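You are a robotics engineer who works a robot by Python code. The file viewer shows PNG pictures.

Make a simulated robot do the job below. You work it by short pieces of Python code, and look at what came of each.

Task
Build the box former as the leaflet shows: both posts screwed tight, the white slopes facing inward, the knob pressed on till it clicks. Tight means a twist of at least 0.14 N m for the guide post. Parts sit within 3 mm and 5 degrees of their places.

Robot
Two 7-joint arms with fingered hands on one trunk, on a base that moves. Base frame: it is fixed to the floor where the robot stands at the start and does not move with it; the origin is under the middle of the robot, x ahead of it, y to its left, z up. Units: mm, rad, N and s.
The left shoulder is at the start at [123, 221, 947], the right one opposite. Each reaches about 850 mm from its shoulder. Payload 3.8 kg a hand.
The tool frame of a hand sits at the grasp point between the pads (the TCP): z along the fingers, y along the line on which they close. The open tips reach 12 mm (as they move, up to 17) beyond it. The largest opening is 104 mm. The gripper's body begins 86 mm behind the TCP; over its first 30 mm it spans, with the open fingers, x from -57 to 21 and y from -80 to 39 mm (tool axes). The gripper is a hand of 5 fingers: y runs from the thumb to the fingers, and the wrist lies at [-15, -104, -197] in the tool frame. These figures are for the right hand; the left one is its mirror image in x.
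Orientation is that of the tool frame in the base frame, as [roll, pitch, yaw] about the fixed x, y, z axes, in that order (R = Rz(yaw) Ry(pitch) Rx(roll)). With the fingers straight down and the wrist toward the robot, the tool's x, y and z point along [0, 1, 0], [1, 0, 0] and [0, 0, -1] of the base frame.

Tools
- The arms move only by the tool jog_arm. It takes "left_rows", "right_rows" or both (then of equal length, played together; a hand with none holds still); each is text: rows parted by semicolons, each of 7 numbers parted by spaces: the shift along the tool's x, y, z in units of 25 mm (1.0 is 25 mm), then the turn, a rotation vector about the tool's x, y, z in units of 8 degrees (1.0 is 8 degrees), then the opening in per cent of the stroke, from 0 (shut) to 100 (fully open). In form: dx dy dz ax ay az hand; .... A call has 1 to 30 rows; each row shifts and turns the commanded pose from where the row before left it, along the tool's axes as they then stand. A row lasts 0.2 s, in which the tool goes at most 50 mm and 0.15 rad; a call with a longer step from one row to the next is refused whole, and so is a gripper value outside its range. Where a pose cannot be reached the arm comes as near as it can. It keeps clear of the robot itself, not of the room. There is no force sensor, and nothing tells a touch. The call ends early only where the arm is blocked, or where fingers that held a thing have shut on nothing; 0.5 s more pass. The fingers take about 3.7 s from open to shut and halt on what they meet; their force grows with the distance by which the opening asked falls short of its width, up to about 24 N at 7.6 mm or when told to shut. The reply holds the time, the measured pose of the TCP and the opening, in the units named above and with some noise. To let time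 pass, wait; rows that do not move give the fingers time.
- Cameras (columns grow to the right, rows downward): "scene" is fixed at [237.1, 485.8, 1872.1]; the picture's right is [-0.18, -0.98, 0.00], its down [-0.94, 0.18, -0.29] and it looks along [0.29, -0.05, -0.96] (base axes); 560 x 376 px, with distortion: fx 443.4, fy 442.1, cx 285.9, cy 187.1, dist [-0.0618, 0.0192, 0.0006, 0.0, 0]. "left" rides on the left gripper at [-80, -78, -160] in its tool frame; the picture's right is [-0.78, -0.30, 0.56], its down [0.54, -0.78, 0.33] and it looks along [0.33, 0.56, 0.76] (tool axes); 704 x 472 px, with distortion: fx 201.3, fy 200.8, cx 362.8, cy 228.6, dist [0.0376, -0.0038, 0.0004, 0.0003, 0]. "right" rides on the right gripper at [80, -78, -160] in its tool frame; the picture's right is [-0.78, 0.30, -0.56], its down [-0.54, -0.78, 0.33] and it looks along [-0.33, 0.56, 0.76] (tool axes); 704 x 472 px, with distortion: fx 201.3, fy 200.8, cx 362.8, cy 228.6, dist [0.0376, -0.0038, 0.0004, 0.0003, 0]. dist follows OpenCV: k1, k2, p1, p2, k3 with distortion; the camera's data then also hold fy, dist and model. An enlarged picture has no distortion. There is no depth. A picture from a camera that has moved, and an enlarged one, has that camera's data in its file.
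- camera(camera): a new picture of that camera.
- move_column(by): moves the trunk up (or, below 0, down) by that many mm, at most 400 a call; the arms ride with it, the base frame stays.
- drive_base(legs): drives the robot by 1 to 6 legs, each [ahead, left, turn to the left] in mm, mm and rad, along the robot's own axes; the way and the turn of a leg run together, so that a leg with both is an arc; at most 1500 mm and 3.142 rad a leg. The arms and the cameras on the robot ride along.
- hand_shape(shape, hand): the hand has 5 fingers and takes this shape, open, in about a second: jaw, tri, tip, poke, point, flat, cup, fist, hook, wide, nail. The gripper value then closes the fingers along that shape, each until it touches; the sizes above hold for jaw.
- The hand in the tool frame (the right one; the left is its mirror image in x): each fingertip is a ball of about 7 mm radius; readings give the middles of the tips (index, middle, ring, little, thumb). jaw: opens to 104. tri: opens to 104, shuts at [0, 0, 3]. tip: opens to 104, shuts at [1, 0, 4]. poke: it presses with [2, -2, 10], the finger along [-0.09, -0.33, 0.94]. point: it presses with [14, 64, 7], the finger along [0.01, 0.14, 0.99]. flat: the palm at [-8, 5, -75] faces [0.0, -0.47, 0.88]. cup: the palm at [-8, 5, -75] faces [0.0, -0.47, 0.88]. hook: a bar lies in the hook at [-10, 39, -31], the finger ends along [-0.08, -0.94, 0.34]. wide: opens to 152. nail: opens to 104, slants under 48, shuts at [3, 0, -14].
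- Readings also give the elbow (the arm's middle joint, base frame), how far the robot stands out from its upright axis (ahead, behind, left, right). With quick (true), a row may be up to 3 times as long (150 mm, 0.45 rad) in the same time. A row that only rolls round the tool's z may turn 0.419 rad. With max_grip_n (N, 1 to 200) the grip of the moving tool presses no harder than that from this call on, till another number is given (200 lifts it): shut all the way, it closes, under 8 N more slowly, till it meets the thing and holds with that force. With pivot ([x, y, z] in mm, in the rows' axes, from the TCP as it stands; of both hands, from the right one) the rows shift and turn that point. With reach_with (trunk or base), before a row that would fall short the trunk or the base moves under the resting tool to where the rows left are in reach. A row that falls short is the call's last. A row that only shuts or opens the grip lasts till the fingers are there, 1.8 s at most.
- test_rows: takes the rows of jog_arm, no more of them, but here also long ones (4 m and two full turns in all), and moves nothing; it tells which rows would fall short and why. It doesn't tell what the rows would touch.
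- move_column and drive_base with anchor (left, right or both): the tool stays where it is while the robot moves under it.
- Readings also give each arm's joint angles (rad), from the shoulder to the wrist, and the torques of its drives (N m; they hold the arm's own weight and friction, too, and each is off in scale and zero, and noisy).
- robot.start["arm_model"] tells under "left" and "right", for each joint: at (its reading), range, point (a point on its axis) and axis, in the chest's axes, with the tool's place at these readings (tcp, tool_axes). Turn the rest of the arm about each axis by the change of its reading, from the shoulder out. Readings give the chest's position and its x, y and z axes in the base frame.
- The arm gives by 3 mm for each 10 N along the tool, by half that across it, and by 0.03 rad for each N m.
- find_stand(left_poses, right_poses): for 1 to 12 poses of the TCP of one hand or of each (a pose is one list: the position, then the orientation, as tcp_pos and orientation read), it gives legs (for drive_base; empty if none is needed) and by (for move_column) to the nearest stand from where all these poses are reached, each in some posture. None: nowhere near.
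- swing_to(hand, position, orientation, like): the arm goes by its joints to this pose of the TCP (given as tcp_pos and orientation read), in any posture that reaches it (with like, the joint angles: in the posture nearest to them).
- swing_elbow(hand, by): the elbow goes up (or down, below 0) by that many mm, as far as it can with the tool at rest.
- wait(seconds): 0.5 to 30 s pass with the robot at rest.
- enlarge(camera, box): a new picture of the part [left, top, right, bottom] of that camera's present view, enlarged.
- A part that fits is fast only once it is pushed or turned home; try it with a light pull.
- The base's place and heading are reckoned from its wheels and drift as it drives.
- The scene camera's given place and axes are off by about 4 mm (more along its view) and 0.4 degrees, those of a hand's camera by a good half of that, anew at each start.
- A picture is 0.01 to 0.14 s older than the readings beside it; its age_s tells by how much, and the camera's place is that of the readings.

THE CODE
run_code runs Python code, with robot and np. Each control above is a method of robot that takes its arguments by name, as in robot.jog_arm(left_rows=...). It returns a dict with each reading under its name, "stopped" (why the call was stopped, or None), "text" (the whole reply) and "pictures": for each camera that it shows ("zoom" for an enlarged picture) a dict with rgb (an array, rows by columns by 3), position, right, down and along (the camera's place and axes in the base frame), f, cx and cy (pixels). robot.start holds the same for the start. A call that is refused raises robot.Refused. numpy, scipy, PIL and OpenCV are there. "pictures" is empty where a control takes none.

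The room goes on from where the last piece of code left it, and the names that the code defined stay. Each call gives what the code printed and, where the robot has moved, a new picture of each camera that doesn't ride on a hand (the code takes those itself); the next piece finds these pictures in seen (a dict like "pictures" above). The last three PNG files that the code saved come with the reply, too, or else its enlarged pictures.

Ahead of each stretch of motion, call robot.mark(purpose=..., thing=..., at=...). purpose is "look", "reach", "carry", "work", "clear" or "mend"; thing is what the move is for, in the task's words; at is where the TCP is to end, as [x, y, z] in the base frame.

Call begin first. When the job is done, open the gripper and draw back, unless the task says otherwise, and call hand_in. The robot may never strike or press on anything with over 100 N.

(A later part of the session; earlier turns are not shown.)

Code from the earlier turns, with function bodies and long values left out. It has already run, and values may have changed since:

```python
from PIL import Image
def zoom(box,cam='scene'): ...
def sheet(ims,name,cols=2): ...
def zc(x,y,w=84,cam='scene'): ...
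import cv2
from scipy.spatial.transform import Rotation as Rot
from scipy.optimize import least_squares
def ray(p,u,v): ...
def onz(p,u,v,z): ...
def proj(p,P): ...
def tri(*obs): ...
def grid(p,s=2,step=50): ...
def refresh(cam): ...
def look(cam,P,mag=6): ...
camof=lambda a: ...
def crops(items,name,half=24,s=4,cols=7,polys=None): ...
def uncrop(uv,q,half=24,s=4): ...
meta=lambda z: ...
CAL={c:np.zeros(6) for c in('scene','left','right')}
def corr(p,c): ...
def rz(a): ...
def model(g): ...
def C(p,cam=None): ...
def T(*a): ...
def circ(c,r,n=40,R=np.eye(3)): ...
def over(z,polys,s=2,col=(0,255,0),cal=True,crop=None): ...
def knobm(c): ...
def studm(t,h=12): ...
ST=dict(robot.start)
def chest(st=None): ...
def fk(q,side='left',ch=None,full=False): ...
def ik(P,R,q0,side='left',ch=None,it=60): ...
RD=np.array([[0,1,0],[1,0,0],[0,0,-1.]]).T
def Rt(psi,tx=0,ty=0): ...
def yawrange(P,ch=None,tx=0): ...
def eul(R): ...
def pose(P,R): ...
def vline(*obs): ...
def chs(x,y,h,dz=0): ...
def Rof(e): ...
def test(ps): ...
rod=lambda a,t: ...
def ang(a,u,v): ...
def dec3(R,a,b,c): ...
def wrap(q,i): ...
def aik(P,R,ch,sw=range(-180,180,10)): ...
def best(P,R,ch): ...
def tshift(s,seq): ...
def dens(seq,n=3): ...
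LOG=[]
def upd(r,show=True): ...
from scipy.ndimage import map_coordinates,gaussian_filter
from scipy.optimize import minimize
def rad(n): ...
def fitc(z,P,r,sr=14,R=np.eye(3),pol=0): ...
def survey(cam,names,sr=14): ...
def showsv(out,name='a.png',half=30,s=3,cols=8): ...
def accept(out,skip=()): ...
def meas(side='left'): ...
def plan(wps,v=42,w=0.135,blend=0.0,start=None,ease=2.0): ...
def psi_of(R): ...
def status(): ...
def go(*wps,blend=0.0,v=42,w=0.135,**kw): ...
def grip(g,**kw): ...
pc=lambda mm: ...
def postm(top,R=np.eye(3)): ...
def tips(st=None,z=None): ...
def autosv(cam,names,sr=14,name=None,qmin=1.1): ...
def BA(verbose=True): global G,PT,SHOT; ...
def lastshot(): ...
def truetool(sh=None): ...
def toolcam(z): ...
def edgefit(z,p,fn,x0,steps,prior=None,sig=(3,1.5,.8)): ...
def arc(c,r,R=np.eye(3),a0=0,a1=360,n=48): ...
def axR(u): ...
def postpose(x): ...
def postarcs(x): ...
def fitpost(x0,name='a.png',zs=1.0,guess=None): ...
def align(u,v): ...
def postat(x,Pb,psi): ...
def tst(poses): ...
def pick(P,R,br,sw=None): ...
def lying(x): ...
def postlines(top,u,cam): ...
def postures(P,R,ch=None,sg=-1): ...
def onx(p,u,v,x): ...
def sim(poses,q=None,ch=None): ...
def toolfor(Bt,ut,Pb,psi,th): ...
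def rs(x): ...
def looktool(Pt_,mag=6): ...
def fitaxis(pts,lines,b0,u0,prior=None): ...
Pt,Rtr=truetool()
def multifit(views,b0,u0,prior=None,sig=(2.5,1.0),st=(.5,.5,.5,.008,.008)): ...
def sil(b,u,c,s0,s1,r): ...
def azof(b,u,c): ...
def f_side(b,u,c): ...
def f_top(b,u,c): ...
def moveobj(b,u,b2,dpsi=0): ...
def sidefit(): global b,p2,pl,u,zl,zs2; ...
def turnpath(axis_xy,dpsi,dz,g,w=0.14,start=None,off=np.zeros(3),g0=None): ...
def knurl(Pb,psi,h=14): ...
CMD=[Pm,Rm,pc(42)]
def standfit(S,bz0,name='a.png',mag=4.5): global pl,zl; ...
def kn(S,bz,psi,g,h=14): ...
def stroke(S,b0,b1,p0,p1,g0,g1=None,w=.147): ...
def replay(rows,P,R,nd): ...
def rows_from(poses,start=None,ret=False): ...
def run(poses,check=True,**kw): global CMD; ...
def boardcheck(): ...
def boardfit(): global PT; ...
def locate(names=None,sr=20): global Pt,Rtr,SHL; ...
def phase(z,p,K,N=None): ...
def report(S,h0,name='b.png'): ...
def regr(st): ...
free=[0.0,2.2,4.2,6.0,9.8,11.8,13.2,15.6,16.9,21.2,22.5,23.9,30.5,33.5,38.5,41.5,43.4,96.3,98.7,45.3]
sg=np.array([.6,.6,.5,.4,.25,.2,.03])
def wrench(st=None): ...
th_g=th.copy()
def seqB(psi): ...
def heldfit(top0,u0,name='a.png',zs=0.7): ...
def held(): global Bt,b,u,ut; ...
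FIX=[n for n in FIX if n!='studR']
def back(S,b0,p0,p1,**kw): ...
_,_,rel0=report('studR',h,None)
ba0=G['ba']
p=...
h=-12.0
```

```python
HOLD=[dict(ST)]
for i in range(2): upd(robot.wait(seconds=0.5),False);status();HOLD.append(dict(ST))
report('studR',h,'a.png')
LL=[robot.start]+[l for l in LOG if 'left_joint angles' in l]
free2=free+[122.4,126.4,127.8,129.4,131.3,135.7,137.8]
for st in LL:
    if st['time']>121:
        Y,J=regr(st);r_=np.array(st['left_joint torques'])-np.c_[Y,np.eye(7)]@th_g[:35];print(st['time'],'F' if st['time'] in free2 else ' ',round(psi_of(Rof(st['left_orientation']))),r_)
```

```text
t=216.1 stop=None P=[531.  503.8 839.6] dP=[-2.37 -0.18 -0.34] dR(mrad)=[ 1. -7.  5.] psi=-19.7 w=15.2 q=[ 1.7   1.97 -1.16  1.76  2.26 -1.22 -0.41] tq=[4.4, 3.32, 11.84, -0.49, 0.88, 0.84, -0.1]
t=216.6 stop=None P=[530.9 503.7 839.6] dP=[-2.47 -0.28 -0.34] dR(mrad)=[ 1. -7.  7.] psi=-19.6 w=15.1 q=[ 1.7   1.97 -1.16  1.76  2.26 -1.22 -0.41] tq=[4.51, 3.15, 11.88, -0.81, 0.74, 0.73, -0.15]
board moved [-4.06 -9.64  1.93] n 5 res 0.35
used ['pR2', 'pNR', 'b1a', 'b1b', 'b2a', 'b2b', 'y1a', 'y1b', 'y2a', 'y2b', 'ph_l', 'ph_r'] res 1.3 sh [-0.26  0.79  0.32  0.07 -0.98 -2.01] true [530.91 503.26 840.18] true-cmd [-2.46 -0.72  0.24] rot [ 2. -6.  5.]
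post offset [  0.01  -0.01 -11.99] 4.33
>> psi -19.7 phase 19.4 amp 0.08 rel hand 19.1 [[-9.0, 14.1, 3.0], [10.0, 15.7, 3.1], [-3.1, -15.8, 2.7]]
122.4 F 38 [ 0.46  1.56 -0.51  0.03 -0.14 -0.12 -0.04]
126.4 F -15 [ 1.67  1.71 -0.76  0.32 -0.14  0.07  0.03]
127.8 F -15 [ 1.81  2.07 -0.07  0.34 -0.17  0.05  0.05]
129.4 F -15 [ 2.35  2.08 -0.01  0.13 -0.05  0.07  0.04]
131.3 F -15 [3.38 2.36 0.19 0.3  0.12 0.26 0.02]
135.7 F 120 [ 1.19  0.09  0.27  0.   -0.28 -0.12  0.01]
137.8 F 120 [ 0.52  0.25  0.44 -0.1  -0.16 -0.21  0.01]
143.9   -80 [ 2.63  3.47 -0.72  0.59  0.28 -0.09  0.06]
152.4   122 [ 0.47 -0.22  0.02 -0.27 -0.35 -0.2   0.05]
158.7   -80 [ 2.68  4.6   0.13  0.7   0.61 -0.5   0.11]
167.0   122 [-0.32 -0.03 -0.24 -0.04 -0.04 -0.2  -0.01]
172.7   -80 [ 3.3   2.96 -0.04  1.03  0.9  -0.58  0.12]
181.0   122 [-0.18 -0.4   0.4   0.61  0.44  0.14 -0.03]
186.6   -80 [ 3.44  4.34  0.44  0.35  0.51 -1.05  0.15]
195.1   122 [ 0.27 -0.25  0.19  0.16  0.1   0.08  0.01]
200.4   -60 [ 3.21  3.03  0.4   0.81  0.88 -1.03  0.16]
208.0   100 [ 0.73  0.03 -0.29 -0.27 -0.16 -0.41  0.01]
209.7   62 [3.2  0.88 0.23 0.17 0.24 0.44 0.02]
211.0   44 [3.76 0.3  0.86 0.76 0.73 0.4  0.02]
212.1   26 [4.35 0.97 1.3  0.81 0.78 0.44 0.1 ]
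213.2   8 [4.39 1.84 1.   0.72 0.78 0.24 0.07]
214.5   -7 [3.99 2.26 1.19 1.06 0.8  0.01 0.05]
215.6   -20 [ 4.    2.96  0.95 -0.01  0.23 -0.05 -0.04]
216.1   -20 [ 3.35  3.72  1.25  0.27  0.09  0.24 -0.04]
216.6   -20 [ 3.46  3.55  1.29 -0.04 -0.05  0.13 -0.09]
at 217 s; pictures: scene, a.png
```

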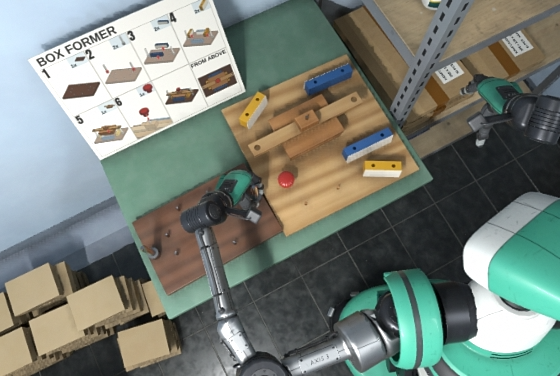

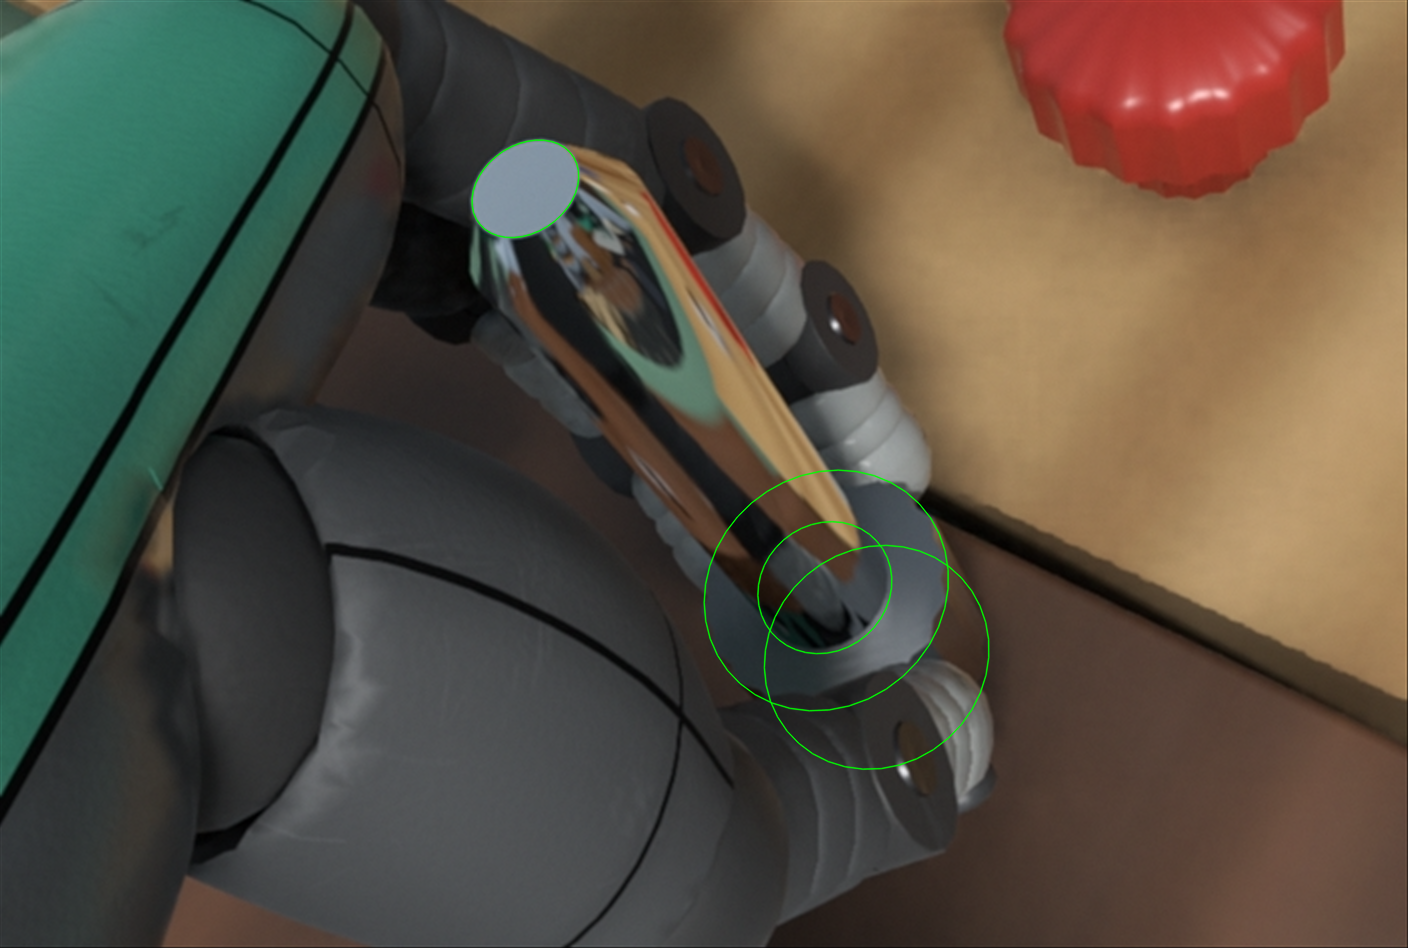

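```python
def fitgrav(fr):
    global GM
    S_=[st for st in [robot.start]+[l for l in LOG if 'left_joint angles' in l] if st['time'] in fr];Ys=np.array([regr(st)[0] for st in S_]);T_=np.array([st['left_joint torques'] for st in S_])
    def rs(x): return np.r_[(((Ys@x[:28])*(1+x[35:])+x[28:35]-T_)/sg).ravel(),x[:28]/4,x[28:35]/(3*sg),x[35:]/.06]
    o=least_squares(rs,np.zeros(42));GM=o.x;print('off',GM[28:35],'scale',GM[35:],'rms',(o.fun[:T_.size].reshape(-1,7)*sg).std(0))
sg=np.array([.6,.6,.5,.3,.15,.12,.025])
def resid(st):
    Y,J=regr(st);return (np.array(st['left_joint torques'])-GM[28:35])/(1+GM[35:])-Y@GM[:28],J
def west(r_,J,sg_=None,pt=.04):
    s_=sg if sg_ is None else sg_;W=J/s_[:,None];Cv=np.linalg.inv(W.T@W+np.diag(1/np.array([30,30,30,pt,pt,1])**2));return Cv@W.T@(r_/s_),np.sqrt(np.diag(Cv))
def wrench(st=None): return west(*resid(st or ST))[0]
fitgrav(free2)
for st in LL:
    if st['time']>25:
        r_,J=resid(st);w,sd=west(r_,J);print(st['time'],'F' if st['time'] in free2 else ' ',round(psi_of(Rof(st['left_orientation']))),r_,w,sd[5].round(2))
print(J.round(3))
```

```text
off [-1.11 -1.41  0.31  0.06 -0.14  0.19 -0.04] scale [ 0.09 -0.15  0.09 -0.14  0.05  0.    0.  ] rms [0.55 0.42 0.42 0.19 0.12 0.12 0.03]
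25.2   30 [-0.25 -0.12 -0.13 -0.47  0.31 -0.03  0.03] [ 0.4   0.61 -1.41 -0.   -0.   -0.03] 0.1
28.6   -40 [-1.87 -2.09 -2.36 -1.14 -0.44 -1.67  0.17] [-2.08 -1.99 -6.55  0.01  0.01 -0.19] 0.09
30.5 F -39 [-0.48 -0.26 -0.14 -0.09 -0.05 -0.15  0.02] [-0.37 -0.22 -0.55  0.    0.   -0.01] 0.09
33.5 F 3 [-0.    0.72 -0.29 -0.16 -0.07  0.05 -0.02] [ 0.4   0.26 -0.27  0.    0.01 -0.01] 0.04
38.5 F 85 [ 0.43 -0.54 -0.05 -0.62  0.15  0.01 -0.01] [ 0.68  0.56 -1.27 -0.01 -0.01 -0.03] 0.05
41.5 F 142 [-0.74 -0.97  0.27 -0.13  0.02 -0.19 -0.04] [-0.64  0.01 -0.85 -0.    0.   -0.01] 0.05
43.4 F -175 [ 0.44 -0.49 -0.57  0.28  0.    0.01 -0.04] [-0.6   0.22 -0.85  0.   -0.   -0.05] 0.05
45.3 F -175 [0.41 0.73 0.16 0.12 0.14 0.39 0.  ] [ 1.96  0.26  0.    0.   -0.    0.03] 0.05
50.5   5 [-0.29 -0.74  0.25  0.93  0.81 -0.8   0.07] [-0.2  -4.13  1.59 -0.   -0.   -0.11] 0.05
58.2   -175 [ 0.17 -0.15 -0.09 -0.03  0.09  0.03  0.  ] [ 0.14 -0.06 -0.23 -0.   -0.    0.02] 0.05
63.5   5 [ 0.39  1.36 -0.49  0.26  0.38 -0.67  0.02] [-2.17 -2.14  2.15 -0.   -0.   -0.07] 0.05
71.4   -175 [-0.24 -0.18  0.2   0.5   0.58  0.11 -0.05] [ 1.24 -1.44 -1.24 -0.   -0.    0.06] 0.05
76.4   5 [-0.64  1.48 -0.57  0.57  0.24 -1.05  0.08] [-3.09 -3.8   1.01  0.   -0.   -0.01] 0.05
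84.9   -175 [ 0.37 -0.2   0.39 -0.08  0.11  0.79 -0.02] [ 2.72  1.73 -1.26 -0.   -0.   -0.  ] 0.05
90.2   5 [ 0.06  1.11 -1.02  0.69  0.19 -1.47  0.11] [-3.86 -5.42  0.42  0.   -0.   -0.01] 0.05
96.3 F -175 [ 0.16 -0.29 -0.51  0.2  -0.01 -0.01 -0.03] [-0.57  0.18 -0.64  0.   -0.   -0.04] 0.05
98.7 F -175 [-0.37 -0.23 -0.22 -0.35 -0.02  0.02  0.  ] [-0.36  0.54 -0.23 -0.01 -0.   -0.01] 0.05
103.7   5 [ 0.39  0.03 -0.12  1.36  1.02 -1.07  0.16] [-0.87 -5.52  2.63 -0.   -0.   -0.07] 0.05
111.4   -175 [ 0.6   0.01 -0.08  0.06  0.02  0.26  0.01] [ 0.92  0.57 -0.34  0.   -0.    0.02] 0.05
113.6   130 [ 0.16 -2.03  0.49  1.5   0.9   0.19 -0.1 ] [ 1.16 -3.6  -1.76 -0.01 -0.    0.04] 0.05
115.0   100 [ 0.58 -1.    1.17  0.93  0.69  0.38 -0.02] [ 1.22 -3.65  0.96 -0.01 -0.   -0.01] 0.05
116.4   82 [ 1.48 -2.02  2.55  1.18  0.87  0.64  0.01] [ 2.5  -4.4   2.51 -0.01  0.   -0.12] 0.05
117.8   68 [ 1.06 -2.11  1.25  1.57  0.98  0.4  -0.06] [ 2.7  -3.61  1.37 -0.01 -0.01 -0.25] 0.05
118.9   54 [ 1.35 -1.66  1.67  1.67  1.2   0.08 -0.05] [ 1.8  -4.44  3.43 -0.01 -0.01 -0.3 ] 0.05
120.2   38 [ 0.43  1.46  0.29  0.71  0.28 -0.86 -0.04] [-3.69 -3.83  2.36  0.   -0.   -0.06] 0.05
122.4 F 38 [-0.8   0.05 -0.19 -0.06 -0.13 -0.14 -0.05] [-0.46  0.01 -0.81  0.    0.   -0.02] 0.05
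126.4 F -15 [-0.41  0.01 -0.69  0.28 -0.09  0.05  0.02] [ 1.18 -0.84 -2.13  0.   -0.    0.05] 0.05
127.8 F -15 [-0.24  0.54 -0.06  0.32 -0.12  0.03  0.04] [ 0.35 -0.35 -0.87  0.   -0.01  0.07] 0.05
129.4 F -15 [ 0.26  0.54 -0.01  0.08 -0.01  0.05  0.03] [-0.18  0.07  0.42  0.   -0.    0.04] 0.05
131.3 F -15 [1.19 0.78 0.19 0.24 0.15 0.24 0.01] [-0.43 -0.33  1.96  0.   -0.01 -0.05] 0.05
135.7 F 120 [ 0.74 -0.38  0.15 -0.03 -0.21 -0.1   0.  ] [-0.11  0.26  0.89  0.   -0.   -0.03] 0.05
137.8 F 120 [ 0.14 -0.12  0.3  -0.15 -0.1  -0.19  0.  ] [-0.51  0.18  0.98  0.    0.   -0.01] 0.05
143.9   -80 [ 0.68  0.79 -0.52  0.66  0.2  -0.08  0.05] [-0.87 -1.15  0.29  0.   -0.01  0.01] 0.05
152.4   122 [ 0.14 -0.55 -0.06 -0.34 -0.28 -0.18  0.04] [ 0.07  1.42  0.1   0.   -0.    0.  ] 0.05
158.7   -80 [ 0.52  1.57  0.27  0.79  0.51 -0.5   0.1 ] [-2.42 -1.32  2.25 -0.   -0.01 -0.04] 0.05
167.0   122 [-0.57 -0.18 -0.28 -0.08  0.03 -0.18 -0.02] [-0.67  0.9  -0.73 -0.    0.   -0.01] 0.05
172.7   -80 [ 1.26  0.05  0.11  1.17  0.79 -0.57  0.11] [-2.74 -3.21  2.69  0.   -0.   -0.1 ] 0.05
181.0   122 [-0.44 -0.73  0.29  0.69  0.48  0.16 -0.04] [-0.46 -2.33 -0.64  0.    0.    0.07] 0.05
186.6   -80 [ 1.4   1.72  0.55  0.38  0.41 -1.05  0.14] [-3.91  0.34  4.34  0.   -0.   -0.08] 0.05
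195.1   122 [-0.04 -0.58  0.09  0.16  0.16  0.1   0.  ] [ 0.11 -0.74 -0.42 -0.    0.    0.04] 0.05
200.4   -60 [ 1.07  0.38  0.42  0.9   0.79 -1.03  0.15] [-4.32 -2.19  3.34  0.    0.   -0.09] 0.05
208.0   100 [-0.25 -0.28 -0.31 -0.36 -0.1  -0.4   0.  ] [-0.85  1.58 -0.32  0.    0.    0.01] 0.05
209.7   62 [ 1.01 -0.17  0.2   0.08  0.22  0.43  0.01] [ 0.52 -1.39  1.18 -0.01 -0.   -0.05] 0.05
211.0   44 [ 1.26 -1.24  0.75  0.77  0.69  0.38  0.01] [-1.16 -3.32  2.48 -0.01  0.   -0.07] 0.05
212.1   26 [ 1.61 -0.99  1.1   0.84  0.77  0.41  0.09] [-0.5  -3.33  3.56 -0.01  0.   -0.07] 0.05
213.2   8 [ 1.57 -0.54  0.8   0.75  0.78  0.22  0.06] [-0.27 -2.54  3.32 -0.   -0.   -0.11] 0.05
214.5   -7 [ 1.25 -0.34  0.97  1.16  0.79 -0.01  0.04] [-0.46 -2.71  2.97  0.   -0.   -0.14] 0.05
215.6   -20 [ 1.35  0.37  0.77 -0.07  0.23 -0.06 -0.05] [-0.8   0.33  2.73  0.   -0.   -0.12] 0.05
216.1   -20 [ 0.76  1.26  1.04  0.26  0.1   0.23 -0.05] [ 0.27  0.42  2.18  0.01 -0.01 -0.09] 0.05
216.6   -20 [ 0.86  1.06  1.08 -0.11 -0.03  0.11 -0.1 ] [-0.19  1.18  2.33  0.01 -0.   -0.13] 0.05
[[ 0.1  -0.01  0.32 -0.07 -1.   -0.  ]
 [-0.23  0.35  0.07  0.28 -0.02  0.96]
 [ 0.13 -0.    0.39  0.3  -0.95 -0.11]
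 [-0.07 -0.37 -0.06  0.1   0.15 -0.98]
 [ 0.01 -0.19  0.12 -0.99 -0.11 -0.12]
 [ 0.21  0.04  0.06  0.03 -0.85  0.53]
 [ 0.   -0.04  0.02 -0.48  0.45  0.75]]
at 217 s; pictures: none, as the robot has not moved
```

```python
GP=np.array([-0.9,0,3.5])
run(stroke('studR',h,h,-20,-32,0),max_grip_n=200);print(resid(ST)[0],wrench());report('studR',h);print('axis in tool',Rtr.T@(PT['studR']+[0,0,2]-Pt))
```

```text
t=217.7 stop=None P=[531.3 504.  839.3] dP=[-2.85 -0.68 -0.31] dR(mrad)=[ 3. -6. 16.] psi=-31.1 w=15.2 q=[ 1.7   1.87 -1.15  1.65  2.29 -1.37 -0.58] tq=[6.6, 2.9, 11.54, -0.74, 0.9, 0.78, -0.28]
[ 1.71  0.75  0.83 -0.29  0.    0.3  -0.23] [ 1.24  1.73  2.6   0.   -0.   -0.28]
board moved [-4.05 -9.67  1.91] n 3 res 0.18
used ['pR2', 'pNR', 'b1a', 'b1b', 'b2a', 'b2b', 'y1a', 'y1b', 'y2a', 'y2b', 'ph_l', 'ph_r'] res 1.5 sh [-0.26  0.09 -0.26 -2.22  0.36 -1.03] true [531.2  503.63 839.84] true-cmd [-2.95 -1.05  0.22] rot [ 4. -5. 17.]
post offset [  0.03   0.05 -12.11] 4.44
>> psi -31.0 phase 12.6 amp 0.087 rel hand 3.6 [[-8.9, 15.1, 3.9], [8.6, 15.5, 3.0], [-3.1, -15.8, 2.7]]
axis in tool [0.69 0.24 3.45]
at 218 s; pictures: scene, b.png
```

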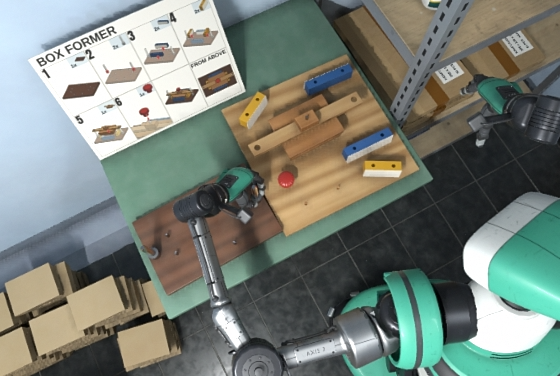

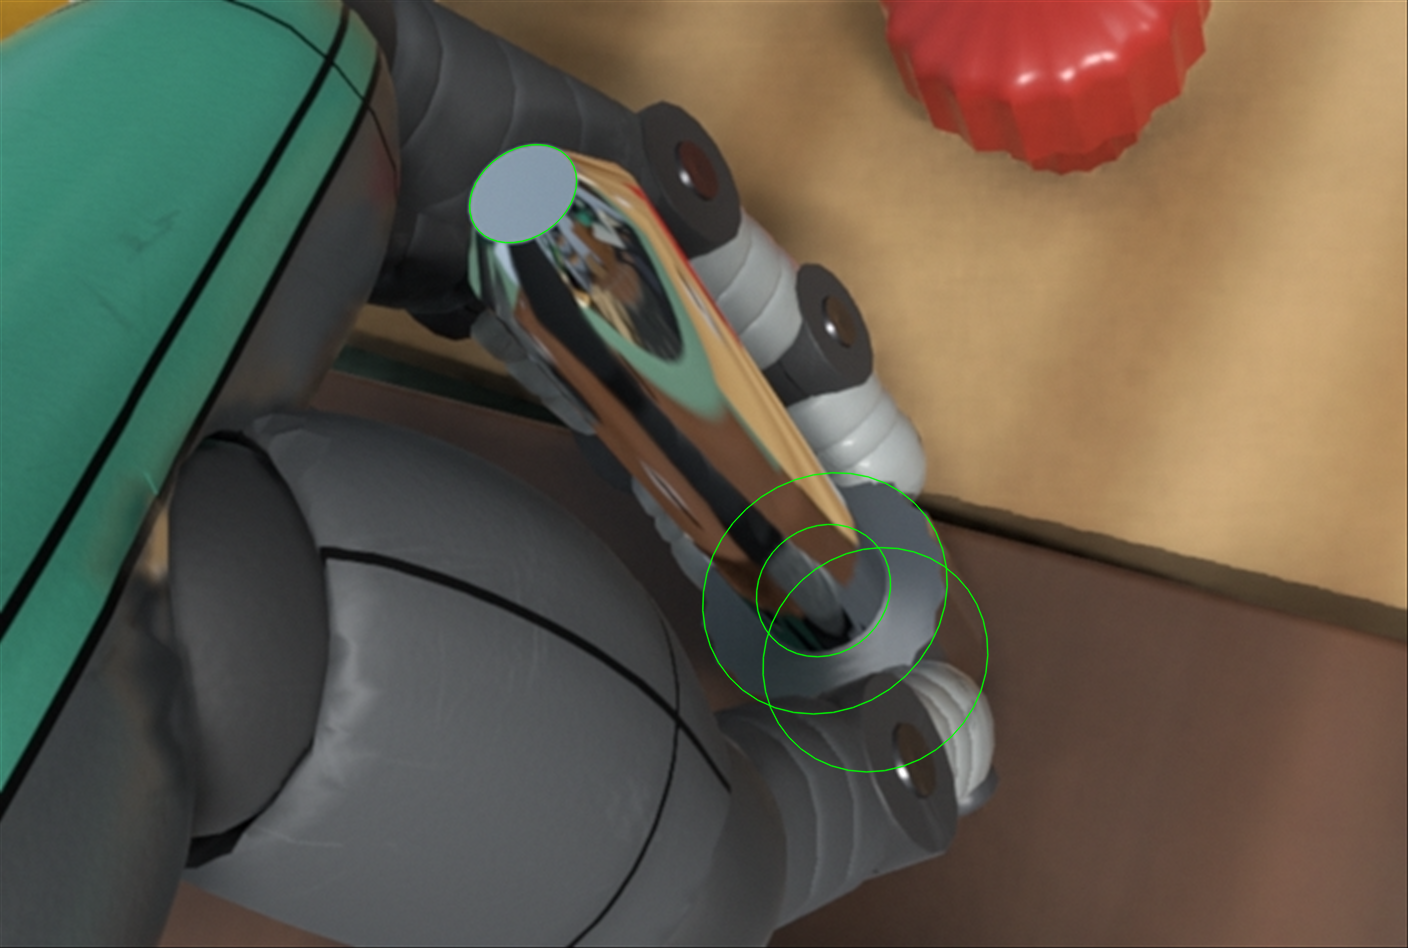

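```python
robot.mark(purpose='clear',thing='guide post',at=[float(a) for a in CMD[0]+[0,0,115]])
run([(CMD[0]+[-.7,0,0],CMD[1],pc(38))][:0]+[(CMD[0],CMD[1],pc(38))],check=False,max_grip_n=10);print(resid(ST)[0],wrench())
_,phR,_=report('studR',h,None);phR0=phR-G['ba']
def wallgrip(w,white):  # white: +1 if the white face is on the fingers' side
    a=G[w+'a'];R=Rt(a);c=np.array([G[w+'x'],G[w+'y'],G['zw']-13]);return c+R[:,1]*white*1.3-R@[0,-.7,3.5],R
Pw,Rw=wallgrip('b1',-1)
robot.mark(purpose='reach',thing='blue wall',at=[float(a) for a in Pw])
up=CMD[0]+[0,0,118]
wp=[(up,CMD[1],pc(38),32),(np.r_[(up[:2]*.7+Pw[:2]*.3),up[2]],Rt(-15,0,-12),pc(38)),(Pw+[0,0,62],Rw,pc(37)),(Pw+[0,0,32],Rw,pc(37),16)]
ps=plan(wp,blend=1.0)
far=(PT['pFL']+PT['pFR'])/2
print(tst(ps+plan([(Pw,Rw,0),(Pw+[0,60,125],Rw,0),(np.r_[far[:2],960],Rt(G['ba']),0),(np.r_[far[:2],850],Rt(G['ba']),0)],v=110,w=.4,start=ps[-1],ease=.1)))
run(ps);locate()
def wallm(c,R,L,white):
    """c: top centre, R: x across, y along, z up"""
    h=L/2;f=lambda *p:np.array([c+R@np.array([-white*a,b,z]) for a,b,z in p])
    out=[f((11.3,h,0),(11.3,-h,0),(-12,-h,0),(-12,h,0),(11.3,h,0)),f((11.3,h,-36),(11.3,-h,-36),(-17,-h,-36),(-17,h,-36),(11.3,h,-36))]
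    hh=G['hb'] if L>100 else G['hy']
    return out+[circ(c+R@[0,s*hh,0],4.5,R=R) for s in(1,-1)]
c=np.array([G['b1x'],G['b1y'],G['zw']]);z=look('left',c,2.5)
Image.fromarray(over(corr(z,CAL['left']+SHL),wallm(c,rz(np.radians(G['b1a'])),130,-1),cal=False)).save('a.png')
```

```text
t=219.5 stop=None P=[532.  503.8 838.8] dP=[-2.15 -0.88 -0.81] dR(mrad)=[ 4. -3.  2.] psi=-31.9 w=39.4 q=[ 1.7   1.86 -1.14  1.64  2.29 -1.38 -0.59] tq=[5.31, 3.03, 10.89, -0.36, 0.8, 0.41, -0.06]
[ 0.41  0.9   0.24  0.12 -0.1  -0.06 -0.01] [-0.59  0.54  0.64  0.01 -0.   -0.  ]
board moved [-4.09 -9.62  1.94] n 3 res 0.26
used ['pR2', 'pNR', 'b1a', 'b1b', 'b2a', 'b2b', 'y1a', 'y1b', 'y2a', 'y2b', 'ph_l', 'ph_r'] res 1.3 sh [-0.34  0.08  0.08 -0.34  1.23  1.11] true [531.51 503.75 840.41] true-cmd [-2.65 -0.93  0.79] rot [ 4. -4. -1.]
post offset [ -0.05  -0.04 -11.98] 4.93
>> psi -32.1 phase 12.3 amp 0.145 rel hand 4.4 [[-9.0, 26.0, 4.1], [8.8, 26.0, 2.6], [0.0, -26.8, 3.6]]
ok
t=223.2 stop=None P=[618.1 202.9 866.6] dP=[-2.53 -2.09 -0.99] dR(mrad)=[ 1. -0. -3.] psi=16.2 w=37.8 q=[ 1.96  0.98 -1.15  2.16  1.11 -1.84  1.36] tq=[14.59, 0.14, 9.88, -0.59, -0.85, 0.11, -0.07]
used ['b1b', 'b2a', 'b2b', 'y1a', 'y1b', 'ph_r'] res 1.8 sh [ 0.39  1.06 -0.47 -0.6  -0.7  -1.49] true [617.26 203.48 867.96] true-cmd [-3.37 -1.51  0.37] rot [ 4.  1. -5.]
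at 223 s; pictures: scene, a.png
```

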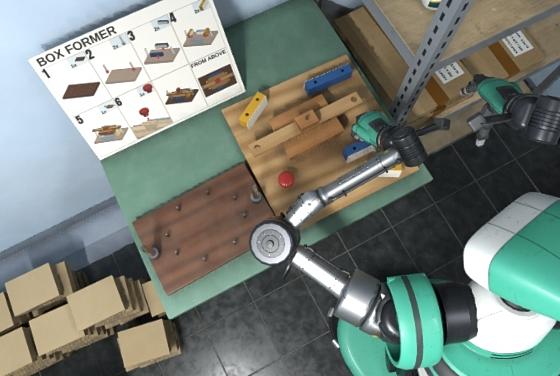

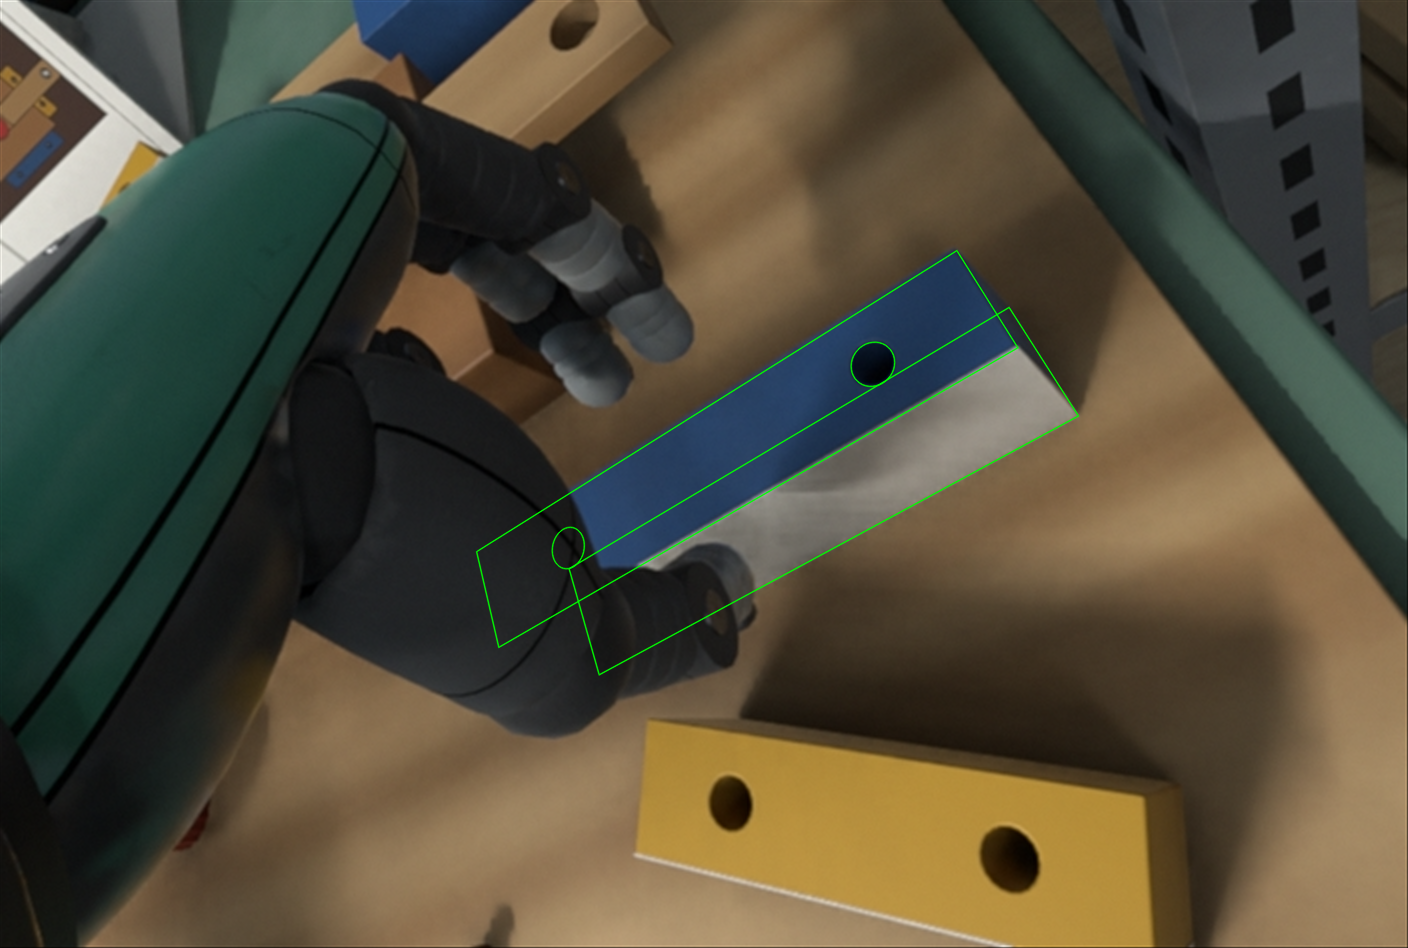

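```python
def seg(a,b,n=20):
    a=np.array(a,float);b=np.array(b,float);return np.linspace(a,b,n),np.tile((b-a)/np.linalg.norm(b-a),(n,1))
def fit6(views,c0,R0,pri=(1.5,1.5,1.5,.04,.04,.04),sig=(3,1.5,.8),wp=.03):
    """views: (pic,cam,[(P,T,w)] in the thing's frame)"""
    x=np.zeros(6);st=np.array([.4,.4,.4,.008,.008,.008]);pri=np.array(pri)
    V=[(z,p,np.vstack([e[0] for e in E]),np.vstack([e[1] for e in E]),np.concatenate([np.full(len(e[0]),e[2]/len(e[0])) for e in E])) for z,p,E in views]
    for sg_ in sig:
        ims=[gaussian_filter(np.sqrt(v[0]['rgb'].astype(float)+5),(sg_,sg_,0)) for v in V]
        def cost(y):
            xx=x+y*st;R=R0@cv2.Rodrigues(xx[3:])[0];c=c0+R0@xx[:3];tot=0
            for im,(z,p,P,Tn,w) in zip(ims,V):
                samp=lambda q:np.stack([map_coordinates(im[...,k],[q[...,1],q[...,0]],order=1,mode='nearest') for k in range(3)],-1)
                X=c+P@R.T;q=proj(p,X);t=proj(p,X+.01*Tn@R.T)-q;n=np.c_[t[:,1],-t[:,0]];n/=np.linalg.norm(n,axis=1)[:,None]
                tot+=w@np.sqrt(np.linalg.norm(samp(q+sg_*n)-samp(q-sg_*n),axis=1)+.05)
            return -tot+wp*np.sum((xx/pri)**2)
        for rep in range(2):
            o=minimize(cost,np.zeros(6),method='Nelder-Mead',options=dict(initial_simplex=np.vstack([np.zeros(6),np.eye(6)*sg_/2]),xatol=.01,fatol=1e-4,maxfev=900,adaptive=True));x=x+o.x*st
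    return c0+R0@x[:3],R0@cv2.Rodrigues(x[3:])[0],-o.fun
def walledges(white):
    # frame: x = fingers' side, y = along (left), z up ; the camera sees the -x face and the -y end
    n0,n1,f0,f1=(-12,-17,11.5,11.5) if white<0 else (-11.5,-11.5,12,17)
    E=[(*seg((f0,-63,0),(f0,-22,0)),1),(*seg((n0,-63,0),(n0,-12,0)),1),(*seg((n1,-63,-36),(n1,-5,-36)),1),(*seg((n0+1,-65,0),(f0-1,-65,0)),.7),(*seg((n1+1,-65,-36),(f1-1,-65,-36)),.4),(*seg((n0,-65,0),(n1,-65,-36)),.5),(*arc([0,-40,0],4.5),1.2),(*seg((f0,-18,0),(f0,18,0)),.5)]
    return E
def wallfit(white,name='a.png'):
    global Wc,WR_
    z=looktool(Wc+WR_@[0,-25,-12],3.2);p=toolcam(z)
    Wc,WR_,q=fit6([(z,p,walledges(white))],Wc,WR_,sig=(5,2.5,1));print('wall in tool',Wc,np.degrees(Rot.from_matrix(RD@WR_).as_rotvec()),round(q,2))
    if name:Image.fromarray(over(p,wallm(Wc,WR_,130,white),cal=False)).save(name)
OFF=CMD[0]-Pt
go((Pw+OFF+[0,0,20],Rw,pc(36),8),(Pw+OFF,Rw,pc(33),12))
grip(0,max_grip_n=14);print(ST['left_fingertips'])
FIX=[n for n in FIX if n[:2]!='b1'];locate()
Wc=Rtr.T@(c-Pt);WR_=Rtr.T@rz(np.radians(G['b1a']));print(Wc);wallfit(-1,'b.png')
def place_cmd(Wc,WR_,c,a):
    R=rz(np.radians(a))@WR_.T;return np.array(c)-R@Wc,R
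ZB=G['zs']-12.0
far=(PT['pFL']+PT['pFR'])/2;Pe,Re=place_cmd(Wc,WR_,far+[0,0,36+16],G['ba'])
robot.mark(purpose='carry',thing='blue wall',at=[float(a) for a in Pe-[0,0,35]])
go((CMD[0]+[0,0,35],CMD[1],0,16),([612,290,955],Re,0),([585,520,968],Re,0),(np.r_[Pe[:2],950],Re,0),(Pe+[2,1,0],Re,0,20),blend=1.2);print(ST['left_fingertips'])
boardfit();locate();wallfit(-1)
def werr(c,a):
    cw=Pt+Rtr@Wc;Rw_=Rtr@WR_;Rb=rz(np.radians(a));print('bottom - target (board axes)',Rb.T@(cw+Rw_@[0,0,-36]-c),'rot deg',np.degrees(Rot.from_matrix(Rb.T@Rw_).as_rotvec()))
werr(far,G['ba'])
```

```text
t=224.8 stop=None P=[621.8 205.3 835.5] dP=[-2.05 -1.15  0.41] dR(mrad)=[ 1. -0. -3.] psi=16.2 w=34.7 q=[ 1.89  1.   -1.18  2.19  1.05 -1.78  1.38] tq=[13.82, 0.58, 9.64, -0.05, -1.09, 0.27, -0.07]
t=226.4 stop=None P=[621.7 205.4 835.4] dP=[-2.15 -1.05  0.31] dR(mrad)=[ 1. -0. -3.] psi=16.2 w=22.2 q=[ 1.89  1.   -1.18  2.19  1.05 -1.78  1.38] tq=[14.57, 0.3, 9.61, -0.34, -1.02, 0.14, -0.04]
[[-9.0, 16.8, 3.4], [9.6, 16.5, 3.9], [24.1, -6.5, -60.6], [35.9, -7.3, -67.6], [0.3, -18.7, 3.3]]
used ['b2a', 'b2b', 'y1a', 'y1b', 'y2a', 'y2b', 'ph_r'] res 2.9 sh [-1.74  0.34  0.82  1.05  1.28  0.86] true [620.94 205.48 835.69] true-cmd [-2.91 -0.97  0.59] rot [ 3.  2. -5.]
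[-0.29 -0.08 -9.29]
wall in tool [ -0.59  -0.14 -10.11] [-0.11  0.53  0.14] 9.26
t=230.7 stop=None P=[552.4 656.9 883.9] dP=[-1.38 -0.53  0.88] dR(mrad)=[ 2. -2.  1.] psi=19.5 w=21.9 q=[ 2.01  1.88 -1.19  1.63  1.49 -1.32  0.15] tq=[4.64, -0.66, 11.67, 0.51, -0.3, 0.83, 0.0]
[[-8.4, 16.5, 3.9], [9.6, 16.5, 3.9], [25.2, -4.8, -64.6], [37.3, -5.4, -70.5], [-0.2, -18.6, 1.7]]
board moved [-4.01 -9.62  1.94] n 5 res 0.21
used ['pL1', 'pL2', 'pR1', 'pR2', 'pNR', 'y2a', 'y2b', 'ph_l'] res 2.0 sh [-0.01  1.14 -0.64 -0.81  3.04 -0.27] true [552.13 657.16 884.19] true-cmd [-1.65 -0.27  1.17] rot [ 1. -0.  1.]
wall in tool [ -0.21  -0.25 -10.35] [-0.3   0.79  0.27] 10.7
bottom - target (board axes) [ 0.28  0.7  17.39] rot deg [-0.16  0.22  0.17]
at 231 s; pictures: scene, b.png, a.png
```

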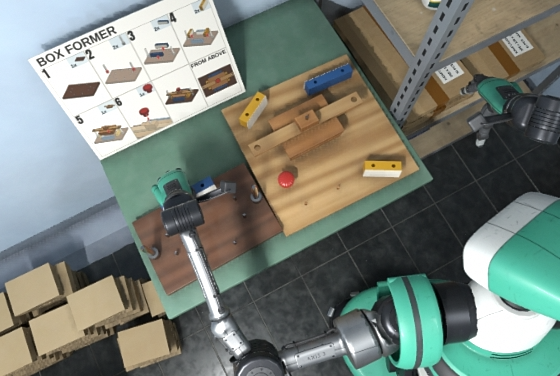

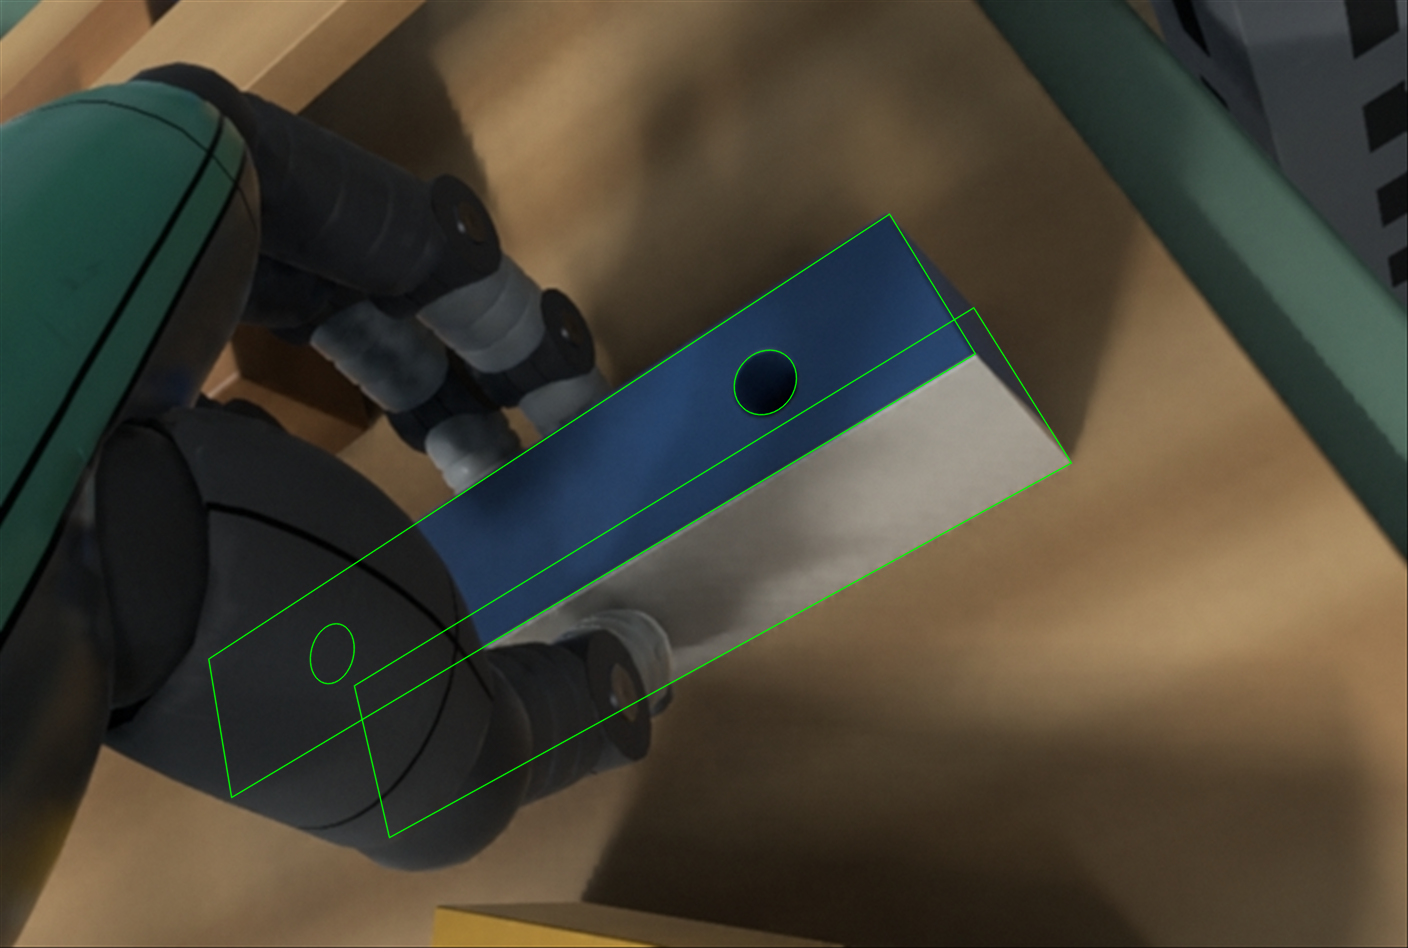

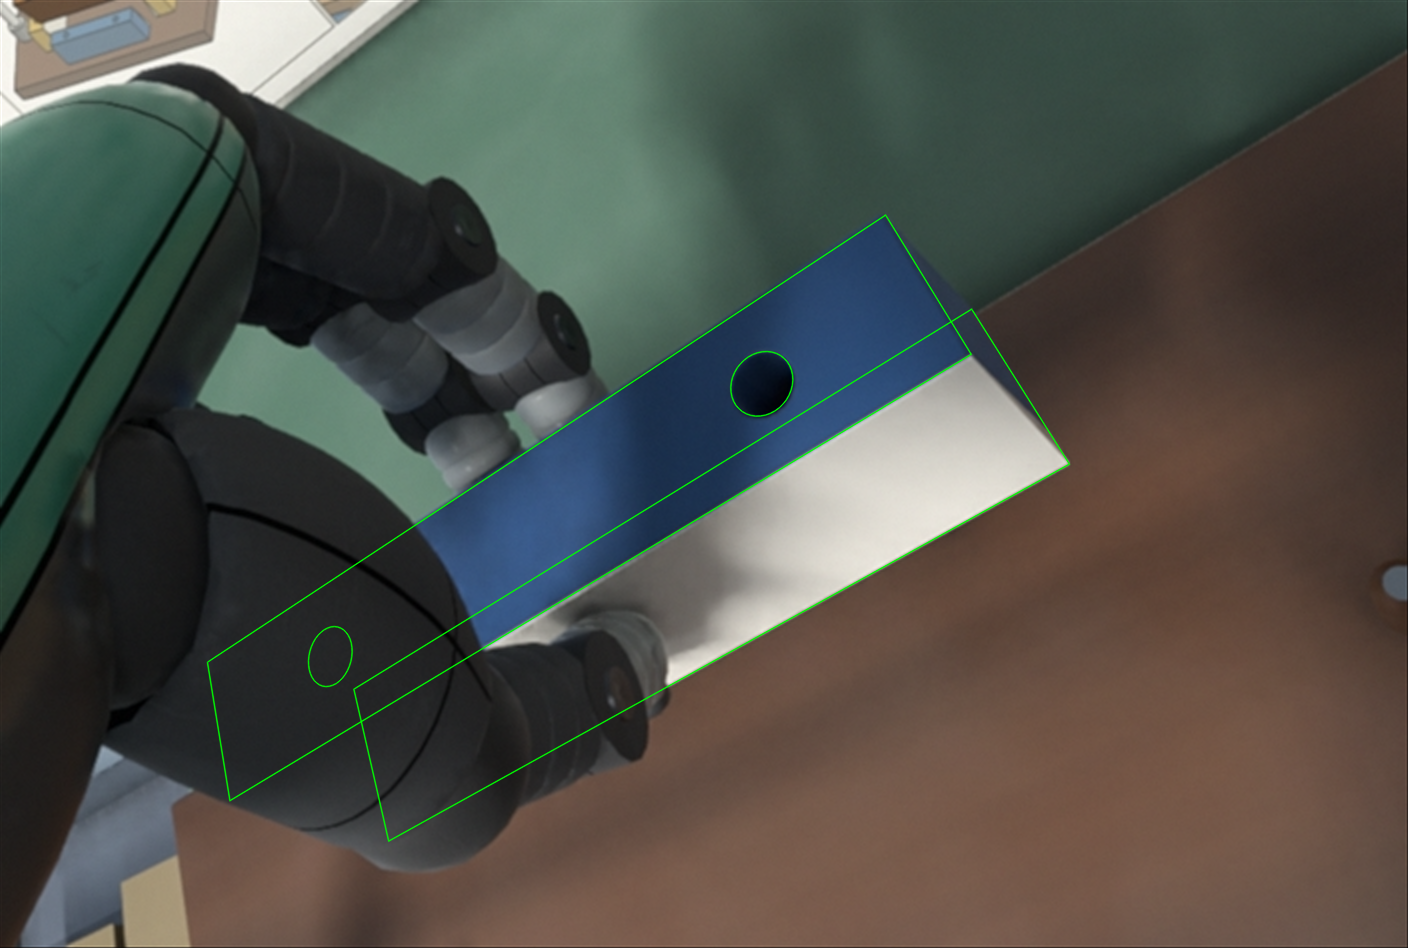

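```python
def tocmd(c,a,Wc_=None,WRR=None):
    P,R=place_cmd(Wc if Wc_ is None else Wc_,WR_ if WRR is None else WRR,c,a);return P+(CMD[0]-Pt),R@Rtr.T@CMD[1]
far=(PT['pFL']+PT['pFR'])/2;P,R=tocmd(far+[0,0,36],G['ba'])
go((P+[0,0,4],R,0,7),(P-[0,0,9],R,0,4));w=wrench();print(w)
if w[2]>-6:
    go((P-[0,0,20.3],R,0,5));print(wrench())
boardfit();locate();wallfit(-1);werr(np.r_[far[:2],ZB],G['ba'])
```

```text
t=232.6 stop=None P=[552.3 655.  857.7] dP=[-1.6  -1.52  1.19] dR(mrad)=[ 4. -1. -4.] psi=19.1 w=21.8 q=[ 1.98  1.93 -1.25  1.68  1.49 -1.23  0.16] tq=[3.8, 0.11, 11.38, 0.25, -0.15, 1.1, -0.05]
[-0.59 -0.2   2.05 -0.01 -0.01 -0.02]
t=233.9 stop=None P=[553.1 656.  848.1] dP=[-0.45 -0.45  2.59] dR(mrad)=[ 5. -3. -4.] psi=19.1 w=21.8 q=[ 1.97  1.94 -1.28  1.69  1.5  -1.2   0.17] tq=[1.93, 0.03, 8.92, 0.77, 0.22, 0.14, -0.04]
[-2.46 -2.37 -2.67 -0.   -0.01  0.02]
board moved [-4.09 -9.59  1.94] n 4 res 0.24
used ['pL1', 'pL2', 'pR1', 'pR2', 'y2a', 'ph_l'] res 1.0 sh [ 0.28  0.17  0.41 -1.37  1.49  0.74] true [551.92 655.79 848.63] true-cmd [-1.63 -0.66  3.12] rot [ 6. -1. -4.]
wall in tool [ -0.27  -0.07 -10.29] [-0.4   1.09  0.54] 10.15
bottom - target (board axes) [-0.3  -0.43  0.56] rot deg [ 0.14  0.16 -0.01]
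at 234 s; pictures: scene, a.png
```

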